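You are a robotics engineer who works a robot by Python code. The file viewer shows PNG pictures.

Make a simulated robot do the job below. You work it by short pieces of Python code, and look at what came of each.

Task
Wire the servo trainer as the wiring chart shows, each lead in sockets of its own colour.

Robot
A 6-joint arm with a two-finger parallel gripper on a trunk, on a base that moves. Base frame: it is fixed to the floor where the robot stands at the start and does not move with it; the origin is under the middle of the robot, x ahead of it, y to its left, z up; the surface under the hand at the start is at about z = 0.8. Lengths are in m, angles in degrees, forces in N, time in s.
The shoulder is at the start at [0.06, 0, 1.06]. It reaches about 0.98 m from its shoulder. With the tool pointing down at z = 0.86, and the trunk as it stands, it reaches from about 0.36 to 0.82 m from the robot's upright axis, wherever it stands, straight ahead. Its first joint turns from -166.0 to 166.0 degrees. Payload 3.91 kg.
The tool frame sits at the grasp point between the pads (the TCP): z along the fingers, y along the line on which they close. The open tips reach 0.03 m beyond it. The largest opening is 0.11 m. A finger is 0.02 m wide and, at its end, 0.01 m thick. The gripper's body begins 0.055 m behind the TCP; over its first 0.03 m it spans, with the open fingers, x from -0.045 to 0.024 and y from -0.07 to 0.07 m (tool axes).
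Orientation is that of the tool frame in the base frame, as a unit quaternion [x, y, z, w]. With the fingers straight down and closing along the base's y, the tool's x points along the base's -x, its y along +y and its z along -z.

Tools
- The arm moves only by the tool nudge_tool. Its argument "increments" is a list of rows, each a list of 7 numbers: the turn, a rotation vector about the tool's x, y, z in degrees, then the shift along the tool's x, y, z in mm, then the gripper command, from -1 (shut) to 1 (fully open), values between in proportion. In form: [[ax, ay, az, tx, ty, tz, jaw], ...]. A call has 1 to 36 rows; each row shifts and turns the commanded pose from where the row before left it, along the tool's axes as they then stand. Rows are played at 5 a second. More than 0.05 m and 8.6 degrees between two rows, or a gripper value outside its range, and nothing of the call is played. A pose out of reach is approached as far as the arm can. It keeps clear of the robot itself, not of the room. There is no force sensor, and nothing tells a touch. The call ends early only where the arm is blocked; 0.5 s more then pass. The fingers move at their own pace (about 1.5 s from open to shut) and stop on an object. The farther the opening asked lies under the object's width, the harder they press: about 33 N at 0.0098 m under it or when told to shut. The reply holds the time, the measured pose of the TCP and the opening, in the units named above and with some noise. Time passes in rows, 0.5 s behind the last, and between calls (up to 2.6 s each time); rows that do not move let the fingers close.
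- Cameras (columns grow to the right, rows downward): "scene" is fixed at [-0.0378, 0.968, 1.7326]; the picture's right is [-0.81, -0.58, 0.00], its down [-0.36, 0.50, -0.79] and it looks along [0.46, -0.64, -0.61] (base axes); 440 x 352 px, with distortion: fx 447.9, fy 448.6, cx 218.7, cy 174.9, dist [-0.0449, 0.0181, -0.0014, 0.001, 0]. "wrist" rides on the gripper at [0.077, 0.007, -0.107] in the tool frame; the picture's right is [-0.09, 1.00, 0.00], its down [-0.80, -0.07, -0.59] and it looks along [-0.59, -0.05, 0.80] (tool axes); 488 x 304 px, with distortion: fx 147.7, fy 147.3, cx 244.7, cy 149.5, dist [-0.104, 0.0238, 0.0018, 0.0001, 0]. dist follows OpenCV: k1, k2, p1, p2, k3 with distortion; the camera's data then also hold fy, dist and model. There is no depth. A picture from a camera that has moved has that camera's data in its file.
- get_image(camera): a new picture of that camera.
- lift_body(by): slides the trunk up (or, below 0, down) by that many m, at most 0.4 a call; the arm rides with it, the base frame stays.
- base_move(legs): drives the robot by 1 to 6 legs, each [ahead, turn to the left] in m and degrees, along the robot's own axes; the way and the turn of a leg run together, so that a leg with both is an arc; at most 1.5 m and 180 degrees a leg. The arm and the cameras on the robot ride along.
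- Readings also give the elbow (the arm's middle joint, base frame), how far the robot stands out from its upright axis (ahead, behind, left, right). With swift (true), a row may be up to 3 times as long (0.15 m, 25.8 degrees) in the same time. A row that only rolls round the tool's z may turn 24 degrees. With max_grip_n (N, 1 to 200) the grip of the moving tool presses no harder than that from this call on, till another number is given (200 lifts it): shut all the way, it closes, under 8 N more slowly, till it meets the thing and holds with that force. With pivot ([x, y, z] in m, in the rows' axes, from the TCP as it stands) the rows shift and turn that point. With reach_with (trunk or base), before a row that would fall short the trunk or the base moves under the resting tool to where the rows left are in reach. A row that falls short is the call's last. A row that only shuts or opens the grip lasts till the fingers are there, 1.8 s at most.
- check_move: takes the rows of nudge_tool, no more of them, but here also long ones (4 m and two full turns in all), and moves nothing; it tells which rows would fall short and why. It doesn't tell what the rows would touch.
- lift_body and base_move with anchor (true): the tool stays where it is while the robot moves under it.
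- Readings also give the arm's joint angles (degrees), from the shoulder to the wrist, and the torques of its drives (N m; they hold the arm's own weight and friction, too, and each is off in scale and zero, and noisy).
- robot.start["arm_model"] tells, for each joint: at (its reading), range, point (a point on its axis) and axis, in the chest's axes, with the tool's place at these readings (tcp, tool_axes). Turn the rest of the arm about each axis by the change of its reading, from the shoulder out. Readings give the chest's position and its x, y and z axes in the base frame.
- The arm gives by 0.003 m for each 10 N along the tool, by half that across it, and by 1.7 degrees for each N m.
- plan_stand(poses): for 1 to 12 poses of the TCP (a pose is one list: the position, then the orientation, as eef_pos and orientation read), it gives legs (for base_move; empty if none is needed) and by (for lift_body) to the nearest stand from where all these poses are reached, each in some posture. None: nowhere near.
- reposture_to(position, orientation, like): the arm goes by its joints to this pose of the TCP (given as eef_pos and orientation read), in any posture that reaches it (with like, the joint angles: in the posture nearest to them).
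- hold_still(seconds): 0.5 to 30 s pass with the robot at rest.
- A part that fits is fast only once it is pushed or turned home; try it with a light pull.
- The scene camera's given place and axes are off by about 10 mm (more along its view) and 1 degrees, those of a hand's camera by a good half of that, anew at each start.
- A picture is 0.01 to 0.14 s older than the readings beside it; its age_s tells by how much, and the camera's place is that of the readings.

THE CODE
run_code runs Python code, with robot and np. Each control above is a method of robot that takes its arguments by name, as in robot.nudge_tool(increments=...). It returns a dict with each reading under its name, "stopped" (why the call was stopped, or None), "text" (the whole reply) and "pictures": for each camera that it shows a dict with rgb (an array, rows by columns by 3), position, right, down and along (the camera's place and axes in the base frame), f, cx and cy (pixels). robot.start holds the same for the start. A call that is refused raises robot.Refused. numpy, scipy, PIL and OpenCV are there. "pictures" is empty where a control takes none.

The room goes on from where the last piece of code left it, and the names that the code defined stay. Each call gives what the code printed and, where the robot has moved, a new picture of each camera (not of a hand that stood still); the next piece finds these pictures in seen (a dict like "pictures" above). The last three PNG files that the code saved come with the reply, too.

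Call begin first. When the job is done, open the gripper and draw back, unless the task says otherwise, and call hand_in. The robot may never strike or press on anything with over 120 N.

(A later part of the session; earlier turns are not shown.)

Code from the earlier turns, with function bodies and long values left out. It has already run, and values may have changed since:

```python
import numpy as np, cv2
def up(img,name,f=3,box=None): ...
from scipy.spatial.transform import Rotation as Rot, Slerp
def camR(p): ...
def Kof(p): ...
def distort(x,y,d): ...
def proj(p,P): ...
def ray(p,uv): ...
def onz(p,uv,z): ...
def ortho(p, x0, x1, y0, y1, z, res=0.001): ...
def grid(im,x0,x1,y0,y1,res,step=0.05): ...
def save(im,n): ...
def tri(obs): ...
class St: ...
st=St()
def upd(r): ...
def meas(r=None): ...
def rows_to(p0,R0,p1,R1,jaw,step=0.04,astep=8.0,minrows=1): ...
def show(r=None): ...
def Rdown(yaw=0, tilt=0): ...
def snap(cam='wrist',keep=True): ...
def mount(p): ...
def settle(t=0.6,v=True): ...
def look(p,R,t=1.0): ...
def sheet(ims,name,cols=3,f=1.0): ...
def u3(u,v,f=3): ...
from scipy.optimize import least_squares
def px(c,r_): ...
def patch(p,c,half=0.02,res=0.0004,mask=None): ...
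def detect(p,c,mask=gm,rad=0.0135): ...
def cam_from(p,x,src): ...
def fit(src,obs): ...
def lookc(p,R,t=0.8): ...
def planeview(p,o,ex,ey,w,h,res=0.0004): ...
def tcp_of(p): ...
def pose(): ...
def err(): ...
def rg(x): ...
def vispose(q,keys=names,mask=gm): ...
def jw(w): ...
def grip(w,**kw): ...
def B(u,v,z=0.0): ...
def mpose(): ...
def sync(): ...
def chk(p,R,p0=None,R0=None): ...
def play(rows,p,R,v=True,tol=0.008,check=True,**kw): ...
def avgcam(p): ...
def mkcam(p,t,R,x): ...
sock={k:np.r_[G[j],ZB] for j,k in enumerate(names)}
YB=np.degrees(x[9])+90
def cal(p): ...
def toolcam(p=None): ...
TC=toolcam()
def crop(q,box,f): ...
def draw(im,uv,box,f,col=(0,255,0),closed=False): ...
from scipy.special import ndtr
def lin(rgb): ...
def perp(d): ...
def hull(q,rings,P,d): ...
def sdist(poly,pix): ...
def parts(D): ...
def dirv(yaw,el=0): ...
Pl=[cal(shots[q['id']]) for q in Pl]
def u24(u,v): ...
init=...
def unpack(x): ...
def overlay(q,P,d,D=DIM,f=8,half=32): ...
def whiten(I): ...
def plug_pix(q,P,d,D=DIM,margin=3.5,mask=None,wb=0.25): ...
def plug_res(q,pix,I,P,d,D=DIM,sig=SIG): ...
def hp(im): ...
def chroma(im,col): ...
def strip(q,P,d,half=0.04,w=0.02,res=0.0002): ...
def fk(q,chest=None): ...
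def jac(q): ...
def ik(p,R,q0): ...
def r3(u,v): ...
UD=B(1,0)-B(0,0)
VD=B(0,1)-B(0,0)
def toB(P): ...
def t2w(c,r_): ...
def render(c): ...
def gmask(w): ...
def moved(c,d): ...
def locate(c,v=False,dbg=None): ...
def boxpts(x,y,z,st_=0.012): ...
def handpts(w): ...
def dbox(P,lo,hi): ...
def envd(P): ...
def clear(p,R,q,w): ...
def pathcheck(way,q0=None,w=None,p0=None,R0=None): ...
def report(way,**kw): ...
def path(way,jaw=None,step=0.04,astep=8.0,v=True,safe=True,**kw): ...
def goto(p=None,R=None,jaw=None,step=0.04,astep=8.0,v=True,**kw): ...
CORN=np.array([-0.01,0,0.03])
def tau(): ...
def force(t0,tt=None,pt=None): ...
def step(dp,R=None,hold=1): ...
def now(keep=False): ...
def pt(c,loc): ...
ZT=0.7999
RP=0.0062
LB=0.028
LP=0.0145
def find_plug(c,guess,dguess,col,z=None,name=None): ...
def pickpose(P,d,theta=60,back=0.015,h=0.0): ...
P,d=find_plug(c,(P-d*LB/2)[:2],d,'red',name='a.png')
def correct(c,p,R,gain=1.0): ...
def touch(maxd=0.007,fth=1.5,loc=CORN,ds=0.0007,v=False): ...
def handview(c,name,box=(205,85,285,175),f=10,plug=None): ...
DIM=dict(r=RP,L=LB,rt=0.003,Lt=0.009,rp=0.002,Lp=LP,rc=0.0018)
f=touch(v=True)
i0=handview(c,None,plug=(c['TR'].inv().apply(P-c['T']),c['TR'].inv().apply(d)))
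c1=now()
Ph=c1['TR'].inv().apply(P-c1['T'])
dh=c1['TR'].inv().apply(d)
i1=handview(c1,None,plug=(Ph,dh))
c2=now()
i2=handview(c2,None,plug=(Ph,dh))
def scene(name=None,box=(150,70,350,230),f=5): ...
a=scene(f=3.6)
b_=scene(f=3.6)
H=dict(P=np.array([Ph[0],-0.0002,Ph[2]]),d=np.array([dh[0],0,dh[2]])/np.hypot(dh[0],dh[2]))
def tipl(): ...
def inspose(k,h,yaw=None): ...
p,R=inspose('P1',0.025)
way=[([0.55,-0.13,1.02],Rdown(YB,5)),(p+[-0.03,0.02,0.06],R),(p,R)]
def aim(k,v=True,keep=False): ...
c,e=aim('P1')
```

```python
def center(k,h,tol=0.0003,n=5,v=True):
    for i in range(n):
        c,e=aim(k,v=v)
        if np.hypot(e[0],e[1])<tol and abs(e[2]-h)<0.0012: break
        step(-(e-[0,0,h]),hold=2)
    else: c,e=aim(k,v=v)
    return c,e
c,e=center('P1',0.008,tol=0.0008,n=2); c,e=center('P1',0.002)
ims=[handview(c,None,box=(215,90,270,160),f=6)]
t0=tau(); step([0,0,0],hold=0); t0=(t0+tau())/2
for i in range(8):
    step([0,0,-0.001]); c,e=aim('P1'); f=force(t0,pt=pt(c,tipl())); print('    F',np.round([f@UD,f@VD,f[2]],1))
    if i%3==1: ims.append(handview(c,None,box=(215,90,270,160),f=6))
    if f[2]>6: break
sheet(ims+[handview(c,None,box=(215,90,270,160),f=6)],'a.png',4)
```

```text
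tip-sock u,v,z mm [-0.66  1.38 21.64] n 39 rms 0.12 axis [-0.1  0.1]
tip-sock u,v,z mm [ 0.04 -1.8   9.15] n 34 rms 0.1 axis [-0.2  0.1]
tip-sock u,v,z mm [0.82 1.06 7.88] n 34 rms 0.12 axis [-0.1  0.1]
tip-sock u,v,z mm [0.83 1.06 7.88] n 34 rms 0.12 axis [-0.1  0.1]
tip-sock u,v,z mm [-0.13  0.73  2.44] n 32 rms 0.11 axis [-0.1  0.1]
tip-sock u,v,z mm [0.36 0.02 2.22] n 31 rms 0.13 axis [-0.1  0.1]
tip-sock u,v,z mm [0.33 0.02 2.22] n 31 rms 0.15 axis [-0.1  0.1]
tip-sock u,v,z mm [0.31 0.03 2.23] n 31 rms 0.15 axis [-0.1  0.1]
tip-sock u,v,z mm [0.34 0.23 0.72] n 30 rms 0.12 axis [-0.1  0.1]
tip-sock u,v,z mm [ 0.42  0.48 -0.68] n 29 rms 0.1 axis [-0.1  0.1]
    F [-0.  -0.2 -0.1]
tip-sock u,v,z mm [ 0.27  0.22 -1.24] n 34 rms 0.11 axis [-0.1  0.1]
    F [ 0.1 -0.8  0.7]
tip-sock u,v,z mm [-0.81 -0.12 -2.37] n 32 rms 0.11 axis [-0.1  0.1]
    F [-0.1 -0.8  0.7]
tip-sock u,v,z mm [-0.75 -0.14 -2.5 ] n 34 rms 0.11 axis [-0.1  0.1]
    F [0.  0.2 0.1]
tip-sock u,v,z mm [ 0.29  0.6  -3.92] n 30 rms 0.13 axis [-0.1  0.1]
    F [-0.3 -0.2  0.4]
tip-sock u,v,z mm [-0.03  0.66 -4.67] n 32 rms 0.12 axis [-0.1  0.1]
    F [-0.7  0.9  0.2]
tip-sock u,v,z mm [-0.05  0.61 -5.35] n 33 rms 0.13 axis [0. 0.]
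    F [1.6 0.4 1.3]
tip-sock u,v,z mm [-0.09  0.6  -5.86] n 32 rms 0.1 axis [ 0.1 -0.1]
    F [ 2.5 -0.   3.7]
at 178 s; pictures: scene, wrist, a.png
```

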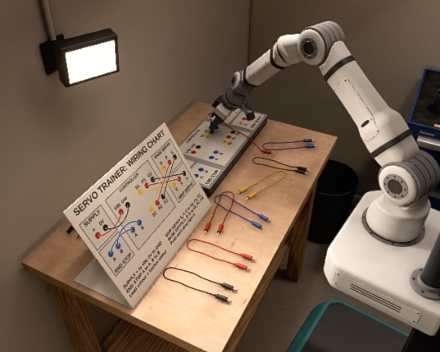

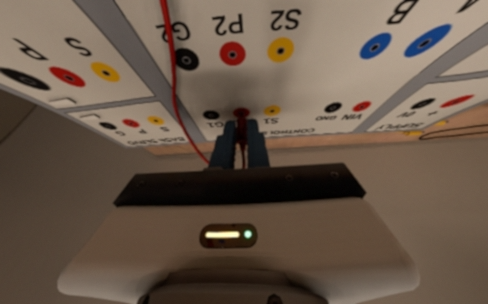

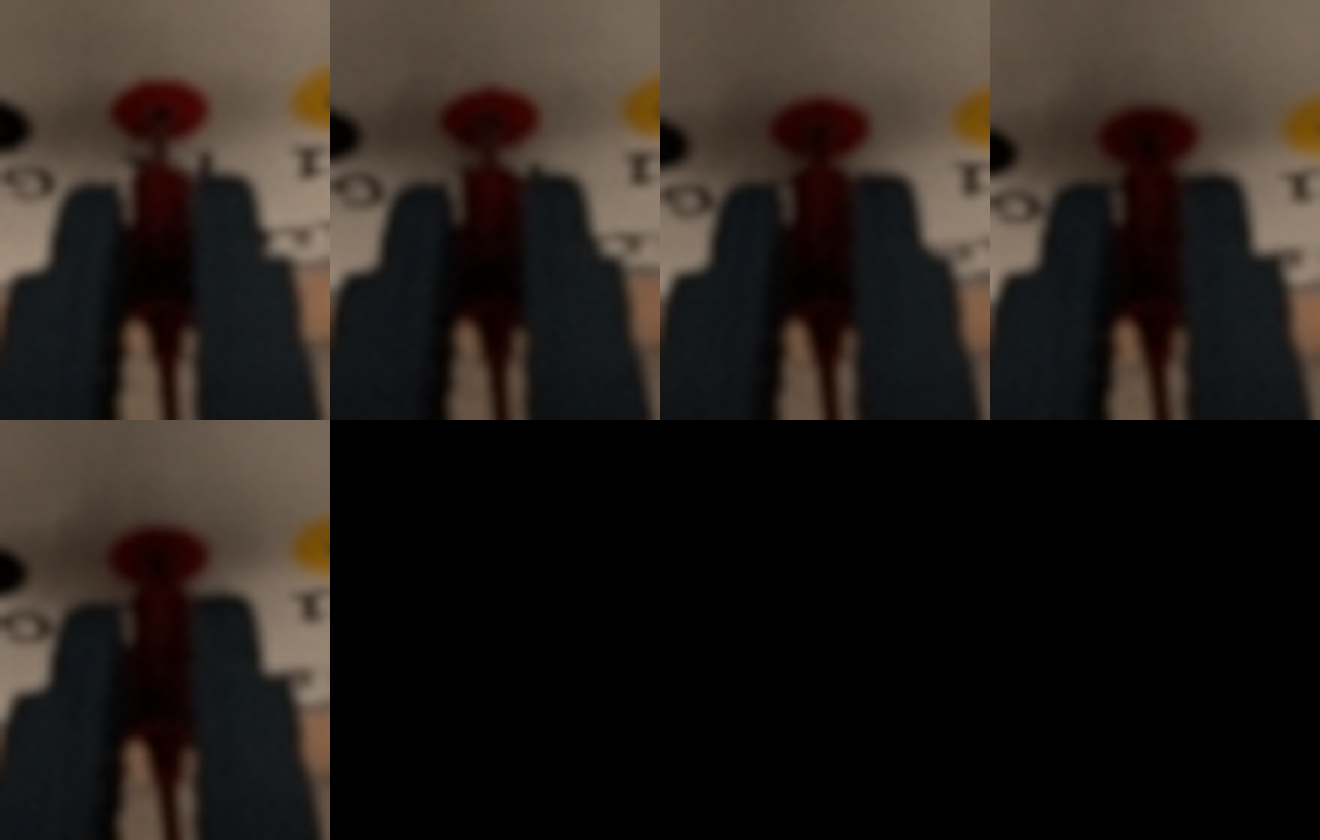

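```python
ims=[]
for i in range(16):
    step([0,0,-0.001]); c,e=aim('P1'); f=force(t0,pt=pt(c,tipl())); print('    F',np.round([f@UD,f@VD,f[2]],1),st.last['opening'])
    if i%4==1: ims.append(handview(c,None,box=(215,90,270,160),f=6))
    if f[2]>22 or e[2]<-0.0175: break
sheet(ims[-3:]+[handview(c,None,box=(215,90,270,160),f=6)],'a.png',4)
```

```text
tip-sock u,v,z mm [-0.08  0.62 -6.69] n 31 rms 0.15 axis [ 0.2 -0.2]
    F [2.3 1.2 3.2] 0.0109
tip-sock u,v,z mm [-0.09  0.59 -7.02] n 29 rms 0.12 axis [ 0.2 -0.2]
    F [2.4 0.7 4.2] 0.0109
tip-sock u,v,z mm [-0.05  0.62 -9.29] n 27 rms 0.15 axis [ 0.  -0.1]
    F [1.3 0.7 2.2] 0.0109
tip-sock u,v,z mm [-0.05  0.64 -9.78] n 27 rms 0.13 axis [ 0.1 -0. ]
    F [0.7 0.6 3.4] 0.0109
tip-sock u,v,z mm [ -0.03   0.64 -10.32] n 29 rms 0.15 axis [0.1 0. ]
    F [ 0.1 -0.5  5.6] 0.0109
tip-sock u,v,z mm [ -0.02   0.64 -10.48] n 27 rms 0.15 axis [0.1 0. ]
    F [ 0.3 -0.6  6.1] 0.0109
tip-sock u,v,z mm [ -0.02   0.67 -10.93] n 29 rms 0.12 axis [0.2 0.1]
    F [0.1 0.4 6.4] 0.0109
tip-sock u,v,z mm [ -0.02   0.66 -11.42] n 27 rms 0.17 axis [0.3 0.1]
    F [-0.2 -0.1  7.6] 0.0109
tip-sock u,v,z mm [-1.000e-02  6.700e-01 -1.163e+01] n 29 rms 0.13 axis [0.3 0.1]
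    F [-0.2 -0.6  8.7] 0.0109
tip-sock u,v,z mm [ -0.02   0.66 -12.06] n 30 rms 0.13 axis [ 0.6 -0.1]
    F [0.4 2.4 9.3] 0.0109
tip-sock u,v,z mm [ -0.02   0.63 -14.03] n 28 rms 0.26 axis [0.3 0.1]
    F [-0.2 -0.3  7.7] 0.0109
tip-sock u,v,z mm [ -0.     0.64 -14.88] n 27 rms 0.12 axis [ 0.4 -0.1]
    F [1.2 0.7 8. ] 0.0109
tip-sock u,v,z mm [ -0.05   0.7  -15.71] n 25 rms 0.08 axis [0.6 0.2]
    F [1.9 0.6 7.6] 0.0109
tip-sock u,v,z mm [ -0.06   0.69 -16.19] n 29 rms 0.12 axis [0.6 0.2]
    F [1.9 1.3 7.8] 0.0109
tip-sock u,v,z mm [ -0.05   0.7  -16.18] n 28 rms 0.1 axis [0.7 0.2]
    F [ 1.4  0.5 11. ] 0.0109
tip-sock u,v,z mm [ -0.06   0.75 -16.18] n 25 rms 0.1 axis [0.8 0.3]
    F [-0.8  2.4 11.5] 0.0109
at 186 s; pictures: scene, wrist, a.png
```

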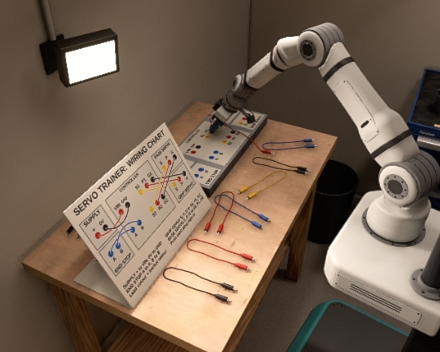

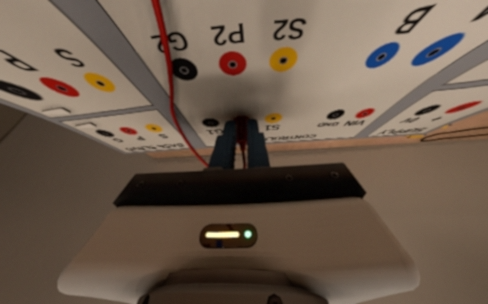

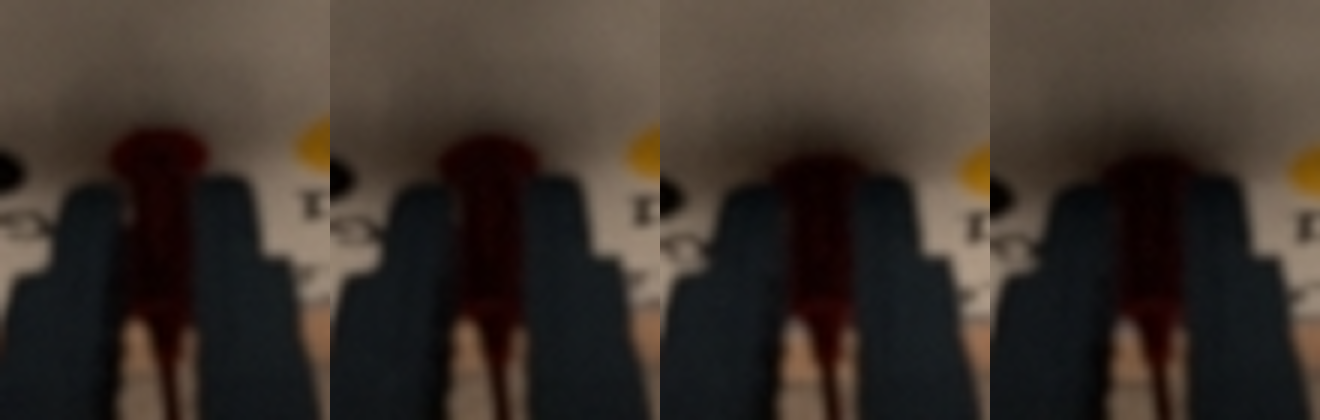

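```python
for i in range(10):
    step([0,0,-0.001]); c,e=aim('P1'); f=force(t0,pt=pt(c,tipl())); print('    F',np.round([f@UD,f@VD,f[2]],1),st.last['opening'])
    if f[2]>20: break
a=handview(c,None,box=(215,90,270,160),f=6)
print('cmd-meas',(st.p-c['T'])*1000)
for i in range(10):
    step([0,0,0.002]); c,e=aim('P1'); f=force(t0,pt=pt(c,tipl())); print('    F',np.round([f@UD,f@VD,f[2]],1))
    if f[2]<2.5: break
grip(0.022); settle(0.5); c,e=aim('P1'); b_=handview(c,None,box=(215,90,270,160),f=6)
sheet([a,b_],'a.png',2)
```

```text
tip-sock u,v,z mm [ -0.06   0.76 -16.19] n 25 rms 0.11 axis [0.8 0.3]
    F [-0.6 -0.1 13.7] 0.0109
tip-sock u,v,z mm [ -0.04   0.77 -16.18] n 25 rms 0.1 axis [0.9 0.3]
    F [-0.9 -0.1 15.1] 0.0109
tip-sock u,v,z mm [ -0.04   0.78 -16.19] n 24 rms 0.11 axis [0.9 0.3]
    F [-0.9 -0.1 16.6] 0.0109
tip-sock u,v,z mm [ -0.04   0.81 -16.18] n 24 rms 0.09 axis [1.  0.3]
    F [-0.9 -0.3 18.2] 0.0109
tip-sock u,v,z mm [-1.00e-02  8.70e-01 -1.62e+01] n 23 rms 0.1 axis [1.2 0.3]
    F [-1.2 -0.4 21.4] 0.0109
cmd-meas [-1.34743196  0.97835336 -9.19509238]
tip-sock u,v,z mm [-1.000e-02  8.400e-01 -1.621e+01] n 23 rms 0.1 axis [1.1 0.3]
    F [-0.9  0.3 18.2]
tip-sock u,v,z mm [ -0.02   0.83 -16.2 ] n 25 rms 0.09 axis [1.  0.3]
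    F [-0.7  0.1 16.7]
tip-sock u,v,z mm [ -0.02   0.79 -16.22] n 25 rms 0.11 axis [0.8 0.3]
    F [-0.3  0.1 12.1]
tip-sock u,v,z mm [ -0.05   0.75 -16.22] n 27 rms 0.14 axis [0.6 0.3]
    F [0.2 1.5 5.7]
tip-sock u,v,z mm [ -0.04   0.72 -16.21] n 28 rms 0.13 axis [0.5 0.3]
    F [0.9 2.4 4.3]
tip-sock u,v,z mm [ -0.06   0.7  -16.22] n 25 rms 0.13 axis [0.3 0.3]
    F [0.5 0.7 2.4]
t 192.8 pos [ 0.7546 -0.1593  0.8761] err mm [ 1.7  0.3 -3.4] rot err [ 0.25 -0.27 -0.24] open 0.0218 q [16.6, 49.9, 0.0, 85.2, 36.6, 21.3, -56.6] stopped None
tip-sock u,v,z mm [ -0.18   0.64 -17.19] n 24 rms 0.12 axis [0.3 0.3]
at 193 s; pictures: scene, wrist, a.png
```

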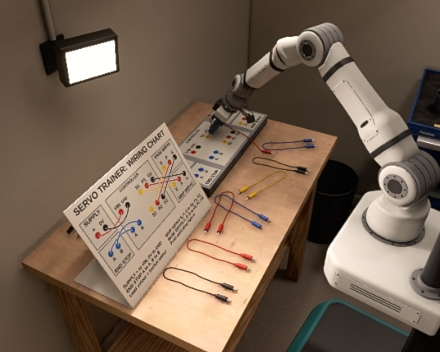

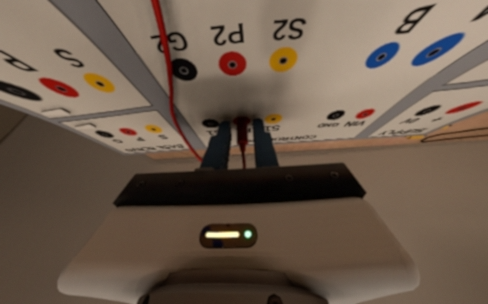

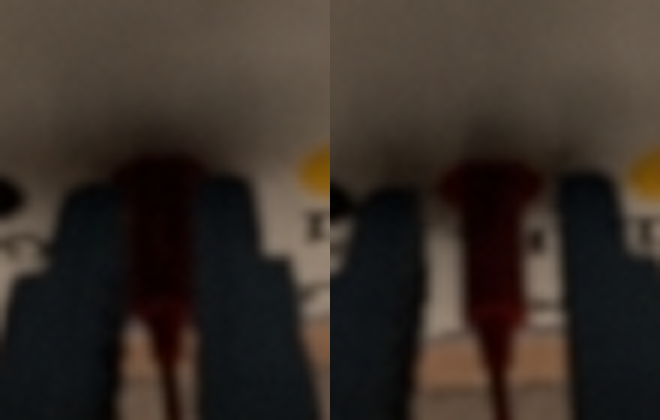

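```python
goto(st.p+[0,0,0.004],v=False)
goto(st.p+st.R.apply([0,0,-0.04]),step=0.01,v=False); settle(0.5,v=False); c=locate(now(True))
Hs=(sock['P1'],np.array([0,0,-1.]))
a=overlay(c,*Hs,DIM,f=9,half=32)
goto(st.p+st.R.apply([0,0,-0.06]),step=0.02,v=False)
path([([0.66,-0.22,0.98],Rdown(YB,0))]); settle(0.5,v=False); c=locate(now(True))
b=(0.42,0.85,-0.42,0.0)
save(np.hstack([cv2.resize(a,(716,716)),grid(ortho(c,*b,0.806,0.0006),*b,0.0006)[:716]]),'a.png'); scene('b.png')
```

```text
t 197.4 pos [ 0.6624 -0.2193  0.9774] err mm [ 2.4  0.7 -2.6] rot err [ 0.11  0.01 -0.24] open 0.0218 q [20.0, 42.7, 0.0, 76.3, 0.1, 61.0, -28.6] stopped None
at 198 s; pictures: scene, wrist, a.png, b.png
```

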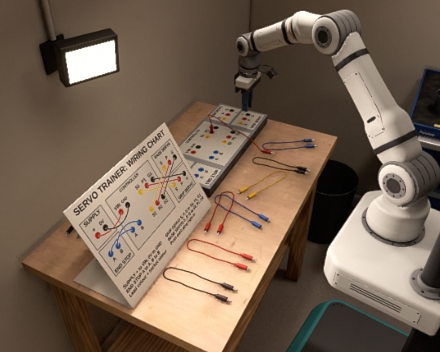

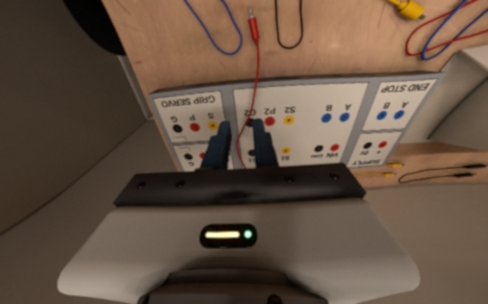

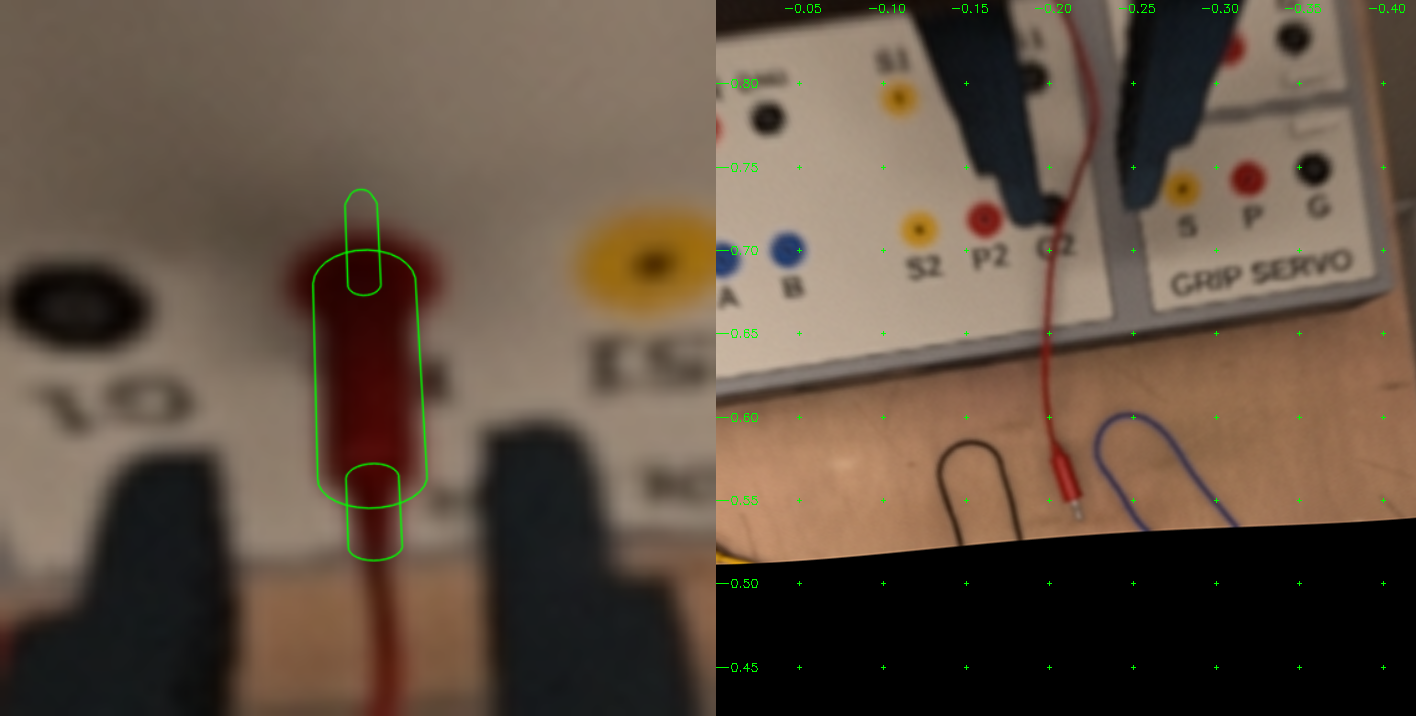

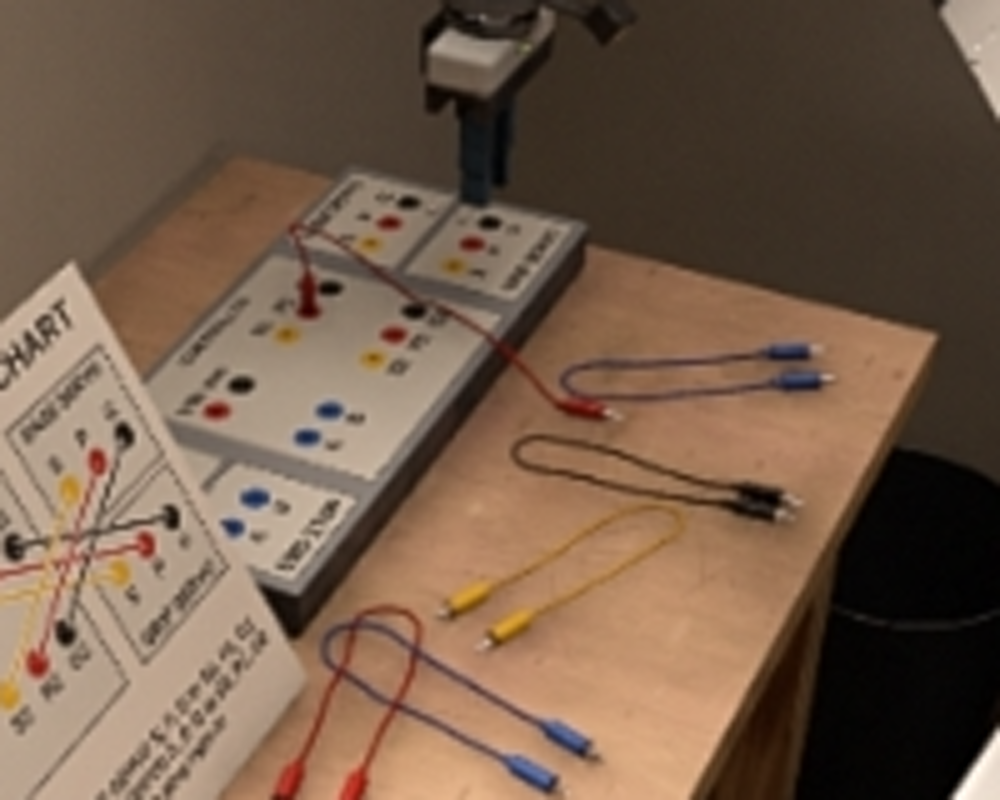

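```python
RP=0.006; LB=0.027; DIM.update(r=RP,L=LB)
LOG=[('P1',60,-0.05,0.65,-16.2)]
def fit5(views,P,d,col,v=True,name=None):
    # plug pose from several views, on a colour-share map
    x=np.r_[P-d*LB/2,np.arctan2(d[1],d[0]),np.arcsin(d[2])]
    def un(x): d=dirv(x[3],x[4]); return x[:3]+d*LB/2,d
    for it in range(3):
        P,d=un(x); dat=[]
        for q in views:
            pix,_=plug_pix(q,P,d,DIM,margin=3.0,mask=gmask(q['open'])); pi=pix.astype(int); dat.append((pix,chroma(q['rgb'],col)[pi[:,1],pi[:,0]].astype(float)))
        def res(x):
            P,d=un(x); out=[]
            for j,(q,(pix,I)) in enumerate(zip(views,dat)):
                Pj=P-x[5+3*j:8+3*j]
                a=np.maximum(ndtr(-(sdist(hull(q,[(0,RP),(-LB,RP)],Pj,d),pix)+0.35)/0.9),ndtr(-(sdist(hull(q,[(-LB,0.0038),(-LB-0.009,0.002),(-LB-0.014,0.0018)],Pj,d),pix)+0.35)/0.9))
                A_=np.c_[a,1-a]; co=np.linalg.lstsq(A_,I,rcond=None)[0]; out.append((A_@co-I)/(np.percentile(I,90)-np.percentile(I,10))/0.15)
            return np.concatenate(out+[x[5:]/0.0001])
        if it==0: x=np.r_[x,np.zeros(3*len(views))]
        o=least_squares(res,x,x_scale=np.r_[.001,.001,.001,.04,.04,[.0005]*(3*len(views))],loss='soft_l1',max_nfev=8); x=o.x
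    P,d=un(x)
    if v: print('fit5 front',np.round(P,4),'mid z',round(x[2],4),'yaw',round(np.degrees(x[3]),1),'el',round(np.degrees(x[4]),1),'rms',round(np.sqrt((o.fun**2).mean()),2))
    if name: sheet([overlay(q,P-x[5+3*j:8+3*j],d,DIM,f=6,half=28) for j,q in enumerate(views)],name,len(views))
    return P,d
for j in range(2): fit5(Pl,np.array([init[3*j],init[3*j+1],0.806]),dirv(init[3*j+2]),'blue')
P,d=find_plug(c,(0.565,-0.209),(-1,-0.3),'red')
def viewpose(X,yaw,tilt,dist=0.2,ang=22):
    # pose that puts X at 'dist' from the camera, 'ang' degrees off the tool's z (finger tips are at 25..31)
    R=Rdown(yaw,tilt); loc=TC['position']*[1,0,1]+dist*np.array([-np.sin(np.radians(ang)),0,np.cos(np.radians(ang))])
    return np.array(X)-R.apply(loc),R
def view(X,yaw,tilt,dist=0.2,ang=18):
    p,R=viewpose(X,yaw,tilt,dist,ang); goto(p,R,v=False,step=0.03); settle(0.6,v=False); return now(True)
goto([0.56,-0.22,0.98],v=False)
V=[view(P-d*0.013,-70,25),view(P-d*0.013,-70,-20),view(P-d*0.013,15,0)]
P5,d5=fit5(V,P,d,'red',name='a.png')
```

```text
fit5 front [0.388  0.0926 0.8074] mid z 0.8066 yaw 171.9 el 3.4 rms 0.6
fit5 front [0.3891 0.13   0.8066] mid z 0.8069 yaw 174.8 el -1.2 rms 0.58
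plug front [ 0.5504 -0.2142  0.8059] dir -161.3 score 0.87
fit5 front [ 0.5512 -0.2135  0.8075] mid z 0.8071 yaw -161.4 el 1.7 rms 0.81
at 208 s; pictures: scene, wrist, a.png
```

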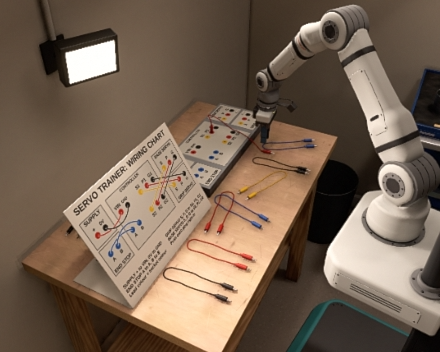

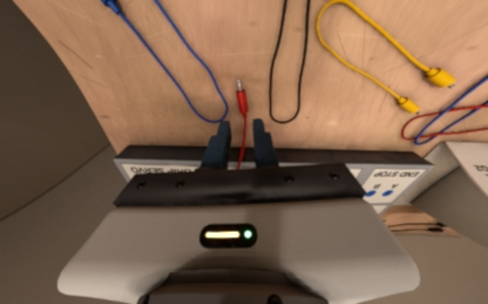

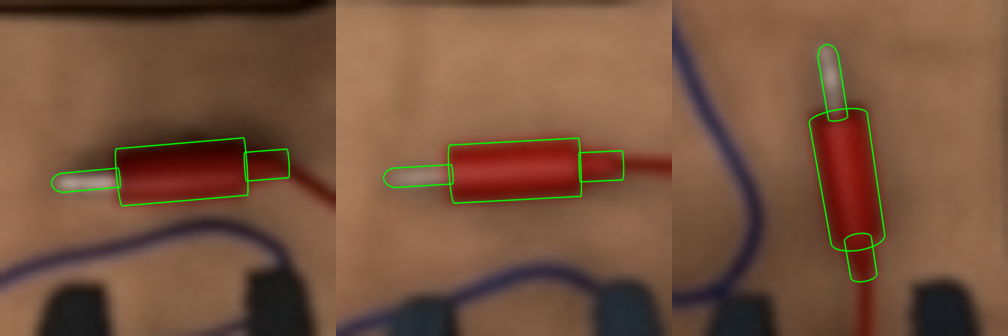

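```python
RE=0.0068
def backof(theta): return 0.02*np.cos(np.radians(theta))+0.0042
def hover(P,d,theta,col,w=0.024,h=0.02,pre=0.05,refine=True,name='a.png'):
    p,R=pickpose(P,d,theta,backof(theta),h)
    path([(p+[0,0,pre],R),(p,R)],jaw=jw(w),step=0.025,astep=7,v=False); settle(0.6,v=False)
    if refine:
        c=now(True); P2,d2=find_plug(c,(P-d*LB/2)[:2],d,col,z=ZT+RE,name=name); print('shift mm',np.round((P2-P)*1000,1))
        return P2,d2
    return P,d
def grasp(P,d,theta,lift=0.03,name='b.png'):
    global H
    p,R=pickpose(P,d,theta,backof(theta),0.0); report([(p,R)])
    t0=tau(); c=now()
    p,R=pickpose(P,d,theta,backof(theta),0.009); correct(c,p,R); c=now(); f=force(t0,pt=pt(c,CORN))
    if f[2]>2.5: raise RuntimeError('early contact '+str(f))
    p,R=pickpose(P,d,theta,backof(theta),0.003); correct(c,p,R); c=now(); f=force(t0,pt=pt(c,CORN))
    if f[2]>3: raise RuntimeError('early contact '+str(f))
    p,R=pickpose(P,d,theta,backof(theta),0.002); correct(c,p,R,0.7)
    f=touch(fth=1.3,ds=0.0006); c=now(); print('touch',None if f is None else np.round(f,1),'corner',np.round(pt(c,CORN),4))
    if f is None or abs(pt(c,CORN)[2]-ZT)>0.0018: raise RuntimeError('odd touch')
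    grip(0); settle(0.5,v=False); c1=now(True); print('open',st.last['opening'])
    Cw=pt(c1,CORN); Pw=P.copy(); Pw[2]=Cw[2]+RE
    Ph=c1['TR'].inv().apply(Pw-c1['T']); dh=c1['TR'].inv().apply(d)
    H=dict(P=np.array([Ph[0],-0.0002,Ph[2]]),d=np.array([dh[0],0,dh[2]])/np.hypot(dh[0],dh[2])); print(H)
    i0=handview(c,None,f=6,plug=(H['P'],H['d'])); i1=handview(c1,None,f=6,plug=(H['P'],H['d']))
    goto(st.p+[0,0,lift],step=0.015,v=False); c2=now(True); i2=handview(c2,None,f=6,plug=(H['P'],H['d'])); print('open',st.last['opening'])
    sheet([i0,i1,i2],name,3)
P=P5.copy(); P[2]=ZT+RE; d=dirv(np.arctan2(d5[1],d5[0]))
for th in (34,36,38,40):
    p,R=pickpose(P,d,th,backof(th),0.0); report([(p+[0,0,0.07],R),(p,R)],w=0.024)
P2,d2=hover(P,d,36,'red'); scene('b.png')
```

```text
{'fing-table': -1, 'body-board': 10, 'fing-board': 29} qmin [ 15.  40.   0.  76. -19.  41. -37.] qmax [ 22.  59.   0.  99.   0.  81. -24.] min|q6| 41 step 7 ikerr 0.0
{'fing-table': -1, 'body-board': 8, 'fing-board': 27} qmin [ 15.  40.   0.  75. -19.  41. -37.] qmax [ 22.  60.   0.  99.   0.  83. -24.] min|q6| 41 step 6 ikerr 0.0
{'fing-table': -1, 'body-board': 5, 'fing-board': 25} qmin [ 14.  40.   0.  73. -20.  41. -37.] qmax [ 22.  61.   0.  99.   0.  85. -23.] min|q6| 41 step 6 ikerr 0.0
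{'fing-table': -1, 'body-board': 2, 'fing-board': 23} qmin [ 14.  40.   0.  71. -21.  41. -37.] qmax [ 22.  62.   0.  99.   0.  87. -23.] min|q6| 41 step 6 ikerr 0.0
plug front [ 0.5497 -0.214   0.8067] dir -161.3 score 0.87
shift mm [-1.5 -0.5  0. ]
at 210 s; pictures: scene, wrist, a.png, b.png
```

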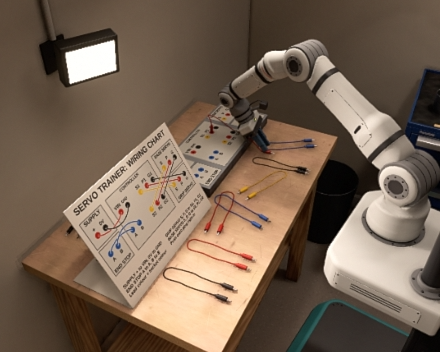

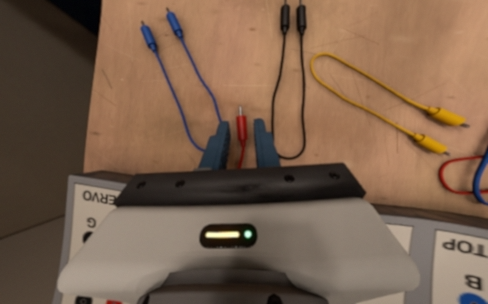

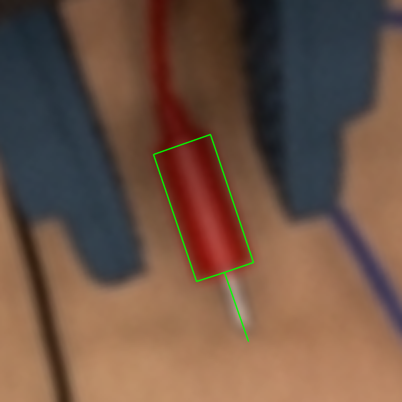

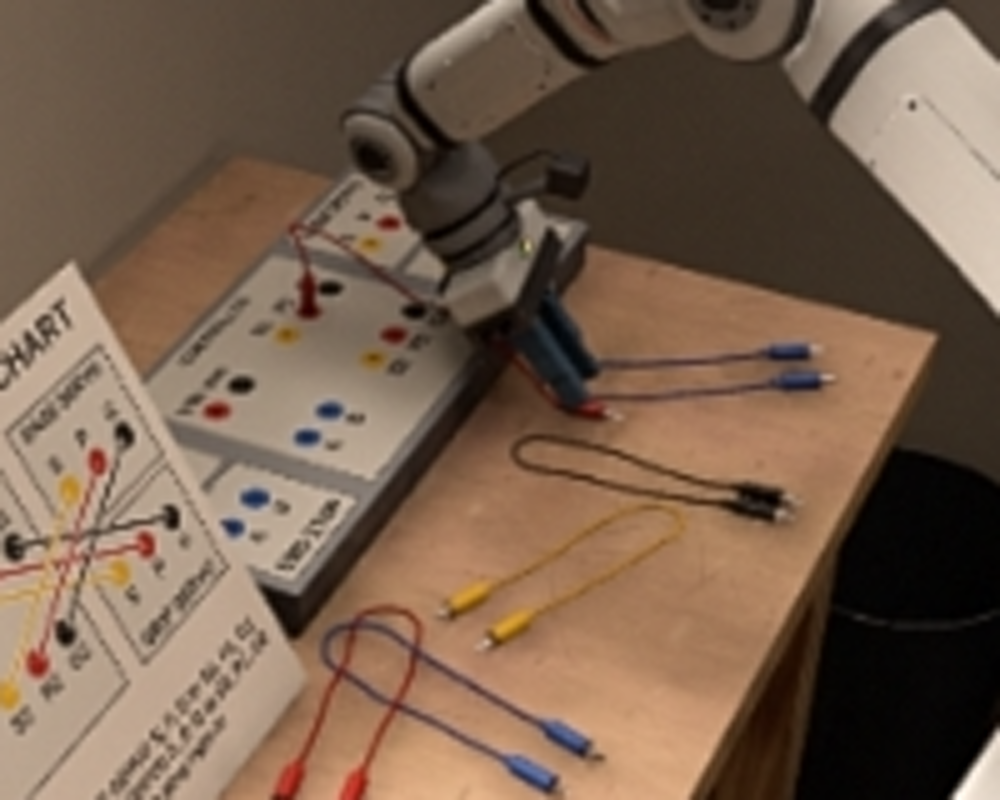

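```python
grip(0.020)
P=(P+P2)/2
grasp(P,d2,36)
```

```text
{'fing-table': -1, 'body-board': 8, 'fing-board': 28} qmin [ 15.  58.   0.  75. -19.  77. -24.] qmax [ 15.  60.   0.  75. -19.  79. -24.] min|q6| 77 step 1 ikerr 0.0001
touch [-2.2 -0.8  2.3] corner [ 0.5688 -0.2083  0.8005]
open 0.011
{'P': array([ 0.01071398, -0.0002    ,  0.03666004]), 'd': array([0.80866023, 0.        , 0.58827599])}
open 0.011
at 217 s; pictures: scene, wrist, b.png
```

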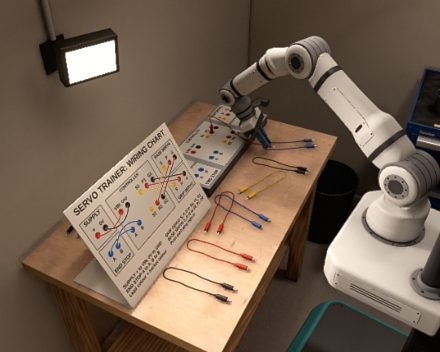

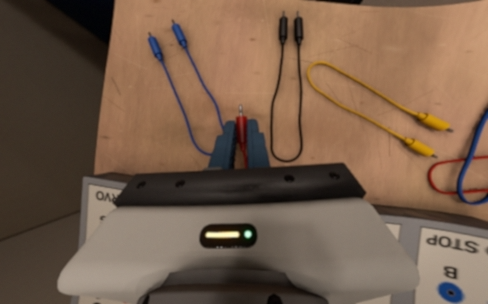

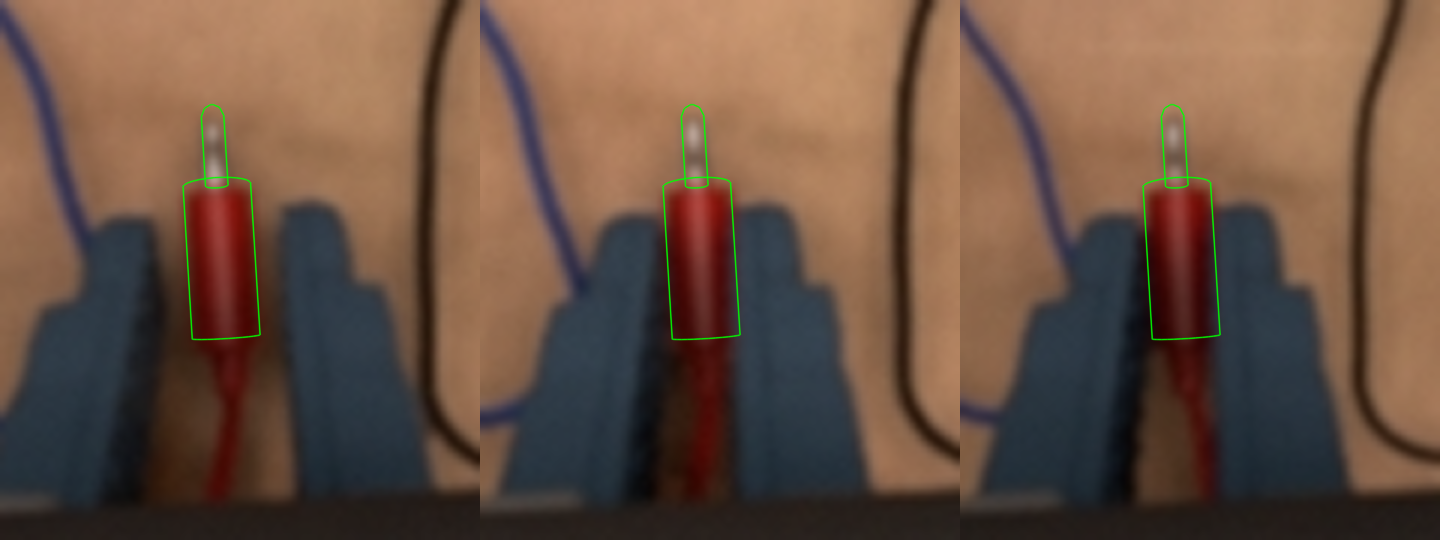

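```python
H['P']=H['P']-H['d']*0.0009
def tippose(X,yaw,tilt):
    R=Rdown(yaw,tilt); return np.array(X)-R.apply(tipl()),R
p,R=inspose('GP',0.02)
way=[tippose([0.60,-0.24,0.89],YB+5,-15),tippose([0.66,-0.29,0.90],YB,25),(p+[0,0,0.03],R),(p,R)]
report(way); report([inspose('GP',-0.016)],p0=p,R0=R,q0=pathcheck(way)[1][-1])
path(way,step=0.02,astep=5); settle(0.6)
c,e=aim('GP'); sheet([handview(c,None,f=7),handview(c,None,f=7,plug=(H['P'],H['d']))],'a.png',2); scene('b.png')
```

```text
{'fing-board': 38} qmin [  15.   40.    0.   73.  -19.   29. -132.] qmax [ 35.  57.   0.  93. 100.  79. -24.] min|q6| 29 step 13 ikerr 0.0
{'fing-board': 2} qmin [  35.   49.    0.   92.  100.   35. -137.] qmax [  35.   53.    0.   93.  104.   35. -132.] min|q6| 35 step 3 ikerr 0.0
t 222.3 pos [ 0.7008 -0.3116  0.8999] err mm [ 0.2 -1.3 -4.4] rot err [ 0.1  -0.08 -0.06] open 0.011 q [35.1, 49.4, 0.0, 93.1, 100.6, 34.7, -132.2] stopped None
t 222.9 pos [ 0.701  -0.3116  0.8997] err mm [ 0.4 -1.3 -4.6] rot err [ 0.03  0.17 -0.21] open 0.011 q [35.1, 49.4, 0.0, 93.1, 100.5, 34.7, -132.1] stopped None
tip-sock u,v,z mm [ 0.64  1.46 16.05] n 22 rms 0.09 axis [-0.1  0.1]
at 223 s; pictures: scene, wrist, a.png, b.png
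```

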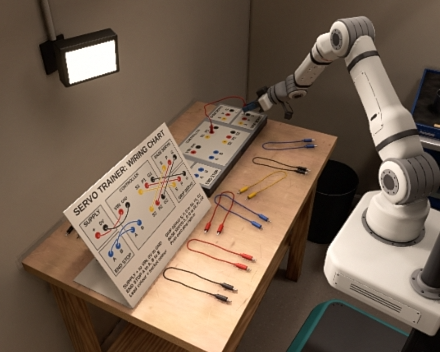

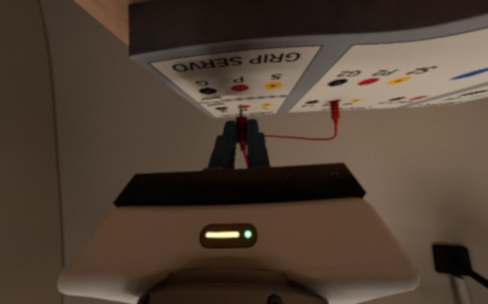

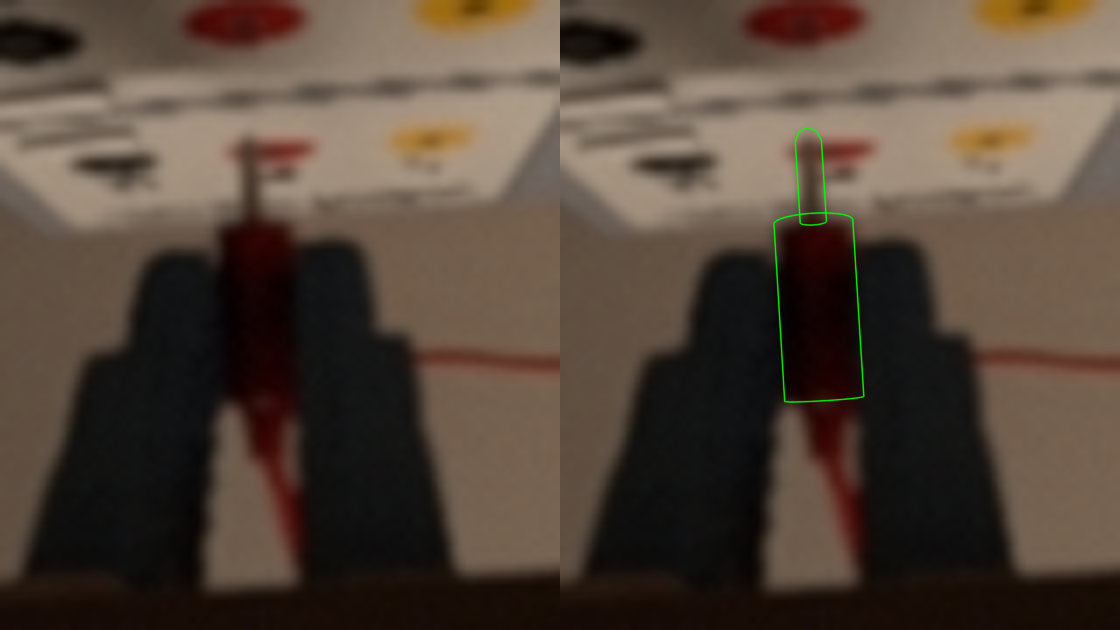

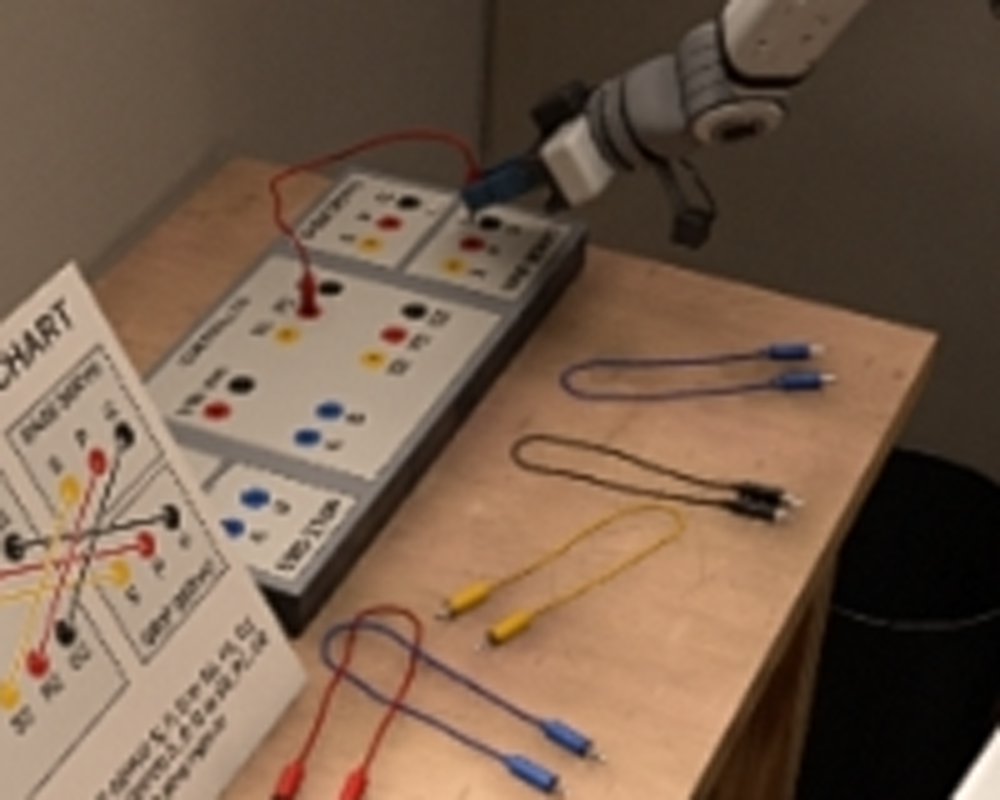

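```python
def fuv(f): return np.round([f@UD,f@VD,f[2]],1)
def insert(k,off=(0,0),fmax=19,name='a.png'):
    o_=off[0]*UD*0.001+off[1]*VD*0.001; log=[]
    def go(h,tol,n):
        for i in range(n):
            c,e=aim(k,v=False); ee=e-o_-[0,0,h]
            if np.hypot(ee[0],ee[1])<tol and abs(ee[2])<0.0012: break
            step(-ee*[0.85,0.85,1],hold=2)
        else: c,e=aim(k,v=False)
        return c,e
    c,e=go(0.009,0.001,2)
    t0=tau(); step([0,0,0],hold=0); t0=(t0+tau())/2
    c,e=go(0.003,0.00045,5); ims=[handview(c,None,box=(215,90,270,160),f=6)]
    if c['n']<6: raise RuntimeError('poor locate')
    zs=[]; state='miss?'
    for i in range(45):
        ee=e-o_; lat=-ee*[1,1,0]*0.5 if (e[2]>-0.003 and np.hypot(ee[0],ee[1])>0.0004) else np.zeros(3)
        step(lat+[0,0,-0.001 if e[2]>-0.006 else -0.0016]); c,e=aim(k,v=False); f=force(t0,pt=pt(c,tipl())); zs.append(e[2])
        log.append('%.1f,%.1f,%.1f:%.0f'%(e@UD*1e3,e@VD*1e3,e[2]*1e3,f[2]))
        if e[2]>-0.0038 and f[2]>4.5: state='miss'; break
        if np.hypot(f[0],f[1])>12: state='side force'; break
        if e[2]<-0.0185: state='too deep'; break
        if f[2]>fmax:
            state='home' if (e[2]<-0.0125 and zs[-3]-zs[-1]<0.00035) else 'stuck'; break
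    print(' '.join(log)); print(k,state,'F',fuv(f),'n',c['n'],'axis',np.round(np.degrees(c['TR'].apply(H['d'])[:2]),1),'open',st.last['opening'])
    ims.append(handview(c,None,box=(215,90,270,160),f=6)); st.t0=t0; LOG.append((k,state,np.round([e@UD*1e3,e@VD*1e3,e[2]*1e3],2)))
    if state=='miss':
        step([0,0,0.006]); sheet(ims,name,2); return state
    for i in range(14):
        step([0,0,0.002 if f[2]>5 else 0.001]); c,e=aim(k,v=False); f=force(t0,pt=pt(c,tipl()))
        if f[2]<2.0: break
    print('eased',fuv(f),round(e[2]*1e3,2))
    if state=='home':
        grip(0.021); settle(0.5,v=False); c,e=aim(k); ims.append(handview(c,None,box=(215,90,270,160),f=6))
    sheet(ims,name,len(ims)); return state
insert('GP')
```

```text
locate: few features 2
0.2,-1.0,2.8:0 0.3,-0.7,1.5:0 -0.2,0.5,1.1:1 -0.2,0.6,-0.3:0 0.4,0.1,-0.7:-0 0.4,0.0,-2.1:0 -0.0,0.5,-3.2:-0 0.0,0.5,-3.9:2 0.0,0.4,-4.6:3 0.1,0.3,-5.0:3 -0.0,0.4,-6.0:3 -0.0,0.5,-7.6:4 0.1,0.4,-8.3:3 -0.0,0.4,-9.4:4 -0.1,0.7,-9.7:7 0.0,0.5,-10.3:9 0.1,0.3,-12.9:8 -0.1,0.3,-14.4:7 0.1,0.1,-14.9:8 0.1,0.4,-15.1:10 -0.3,0.8,-15.2:13 0.2,0.1,-15.1:15 0.2,0.4,-15.1:17 -0.6,-0.0,-15.7:20
GP stuck F [-1.4  4.1 20. ] n 2 axis [1.4 0.1] open 0.011
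eased [1.4 3.7 0.1] -14.95
at 243 s; pictures: scene, wrist, a.png
```

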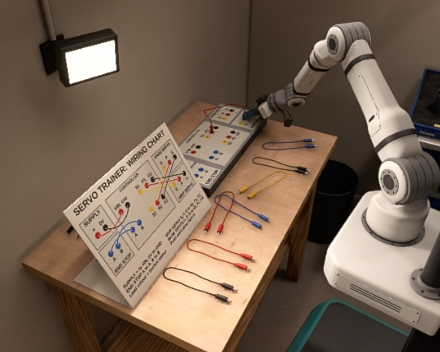

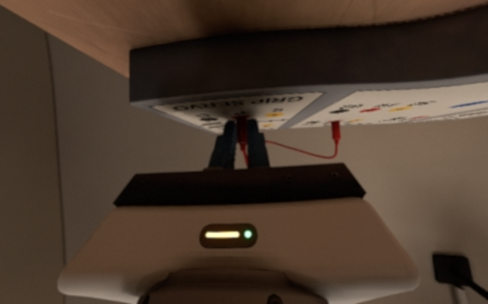

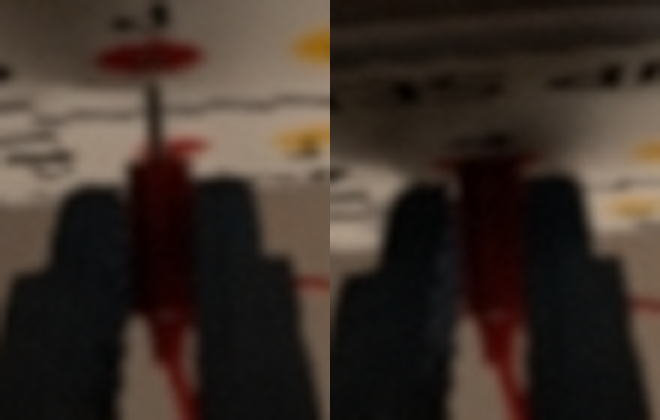

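```python
def retreat(k,d=0.05,upz=0.06,name='a.png'):
    t0=tau()
    goto(st.p+[0,0,0.004],v=False)
    goto(st.p+st.R.apply([0,0,-0.035]),step=0.008,v=False); settle(0.5,v=False); c=locate(now(True)); print('F',fuv(force(t0)))
    im=overlay(c,sock[k],np.array([0,0,-1.]),DIM,f=7,half=30)
    if d>0.035: goto(st.p+st.R.apply([0,0,-(d-0.035)]),step=0.015,v=False)
    if upz: goto(st.p+[0,0,upz],step=0.02,v=False)
    if name: save(im,name)
    return im
grip(0.021); settle(0.5,v=False)
retreat('GP'); scene('b.png')
```

```text
F [-0.1 -0.8  1. ]
at 249 s; pictures: scene, wrist, a.png, b.png
```

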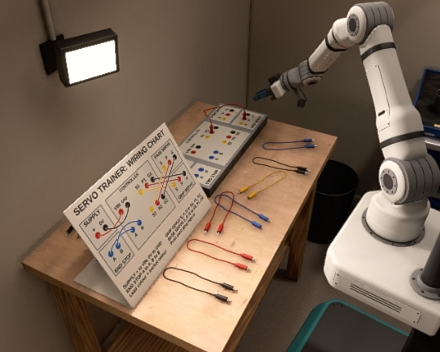

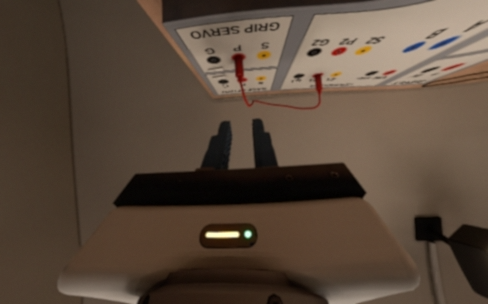

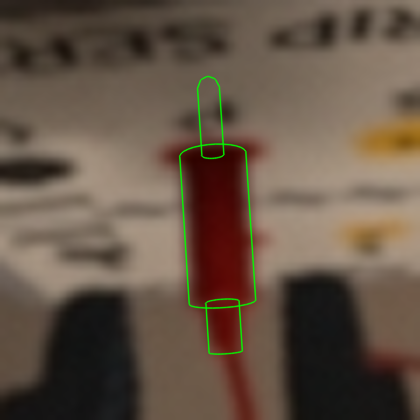

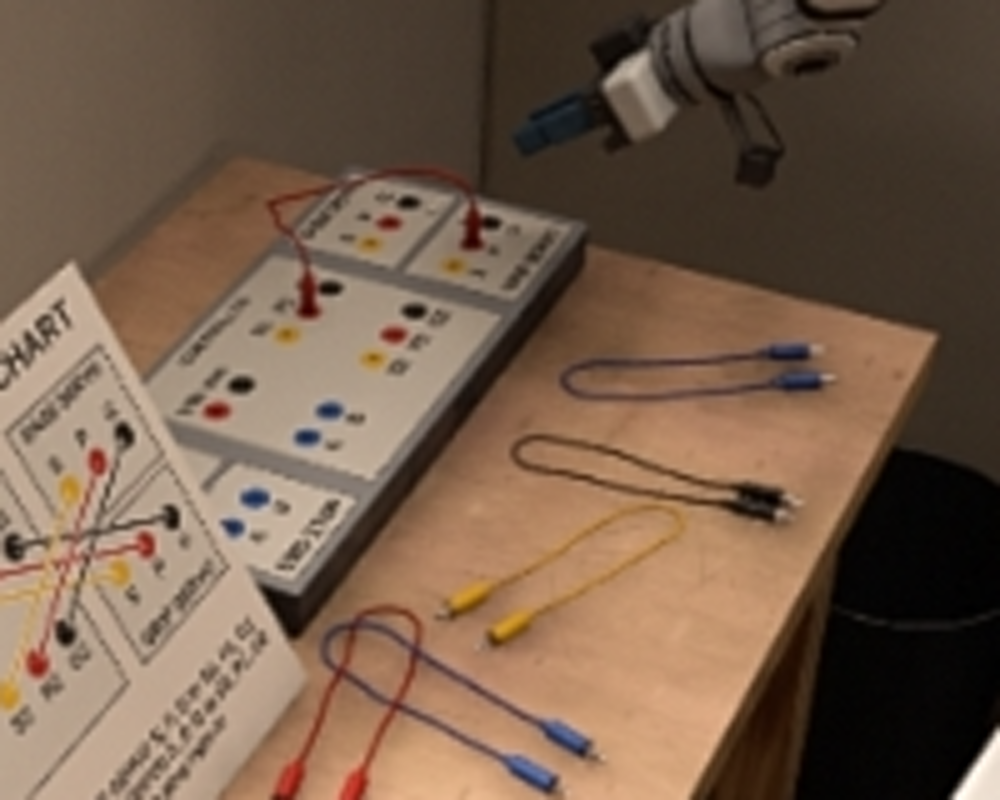

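```python
def bview(c,u0=-0.06,u1=0.48,v0=-0.2,v1=0.22,z=0.0,res=0.0006,ticks=True):
    im=planeview(c,B(u0,v1,z),UD,-VD,u1-u0,v1-v0,res)
    if ticks:
        for u in np.arange(np.ceil(u0/0.05)*0.05,u1,0.05):
            cv2.putText(im,'%d'%round(u*1000),(int((u-u0)/res)-12,12),0,0.4,(0,255,0),1)
            for v in np.arange(np.ceil(v0/0.05)*0.05,v1,0.05): cv2.drawMarker(im,(int((u-u0)/res),int((v1-v)/res)),(0,255,0),cv2.MARKER_CROSS,5,1)
        for v in np.arange(np.ceil(v0/0.05)*0.05,v1,0.05): cv2.putText(im,'%d'%round(v*1000),(0,int((v1-v)/res)+4),0,0.4,(0,255,0),1)
    return im
def topview(u,v,h=0.30,tilt=-5,yaw=None,pre=None):
    R=Rdown(YB if yaw is None else yaw,tilt); p=B(u,v,h)-R.apply(TC['position']*[1,0,1])
    path((pre or [])+[(p,R)],v=False,step=0.035); settle(0.6,v=False); return locate(now(True))
grip(0.11)
c1=topview(0.32,-0.02,0.30,-5,pre=[([0.64,-0.28,1.02],Rdown(YB,20))])
c2=topview(0.32,-0.10,0.28,10)
sheet([bview(c,0.15,0.5,-0.1,0.25,res=0.0005) for c in (c1,c2)],'a.png',2)
```

```text
at 256 s; pictures: scene, wrist, a.png
```

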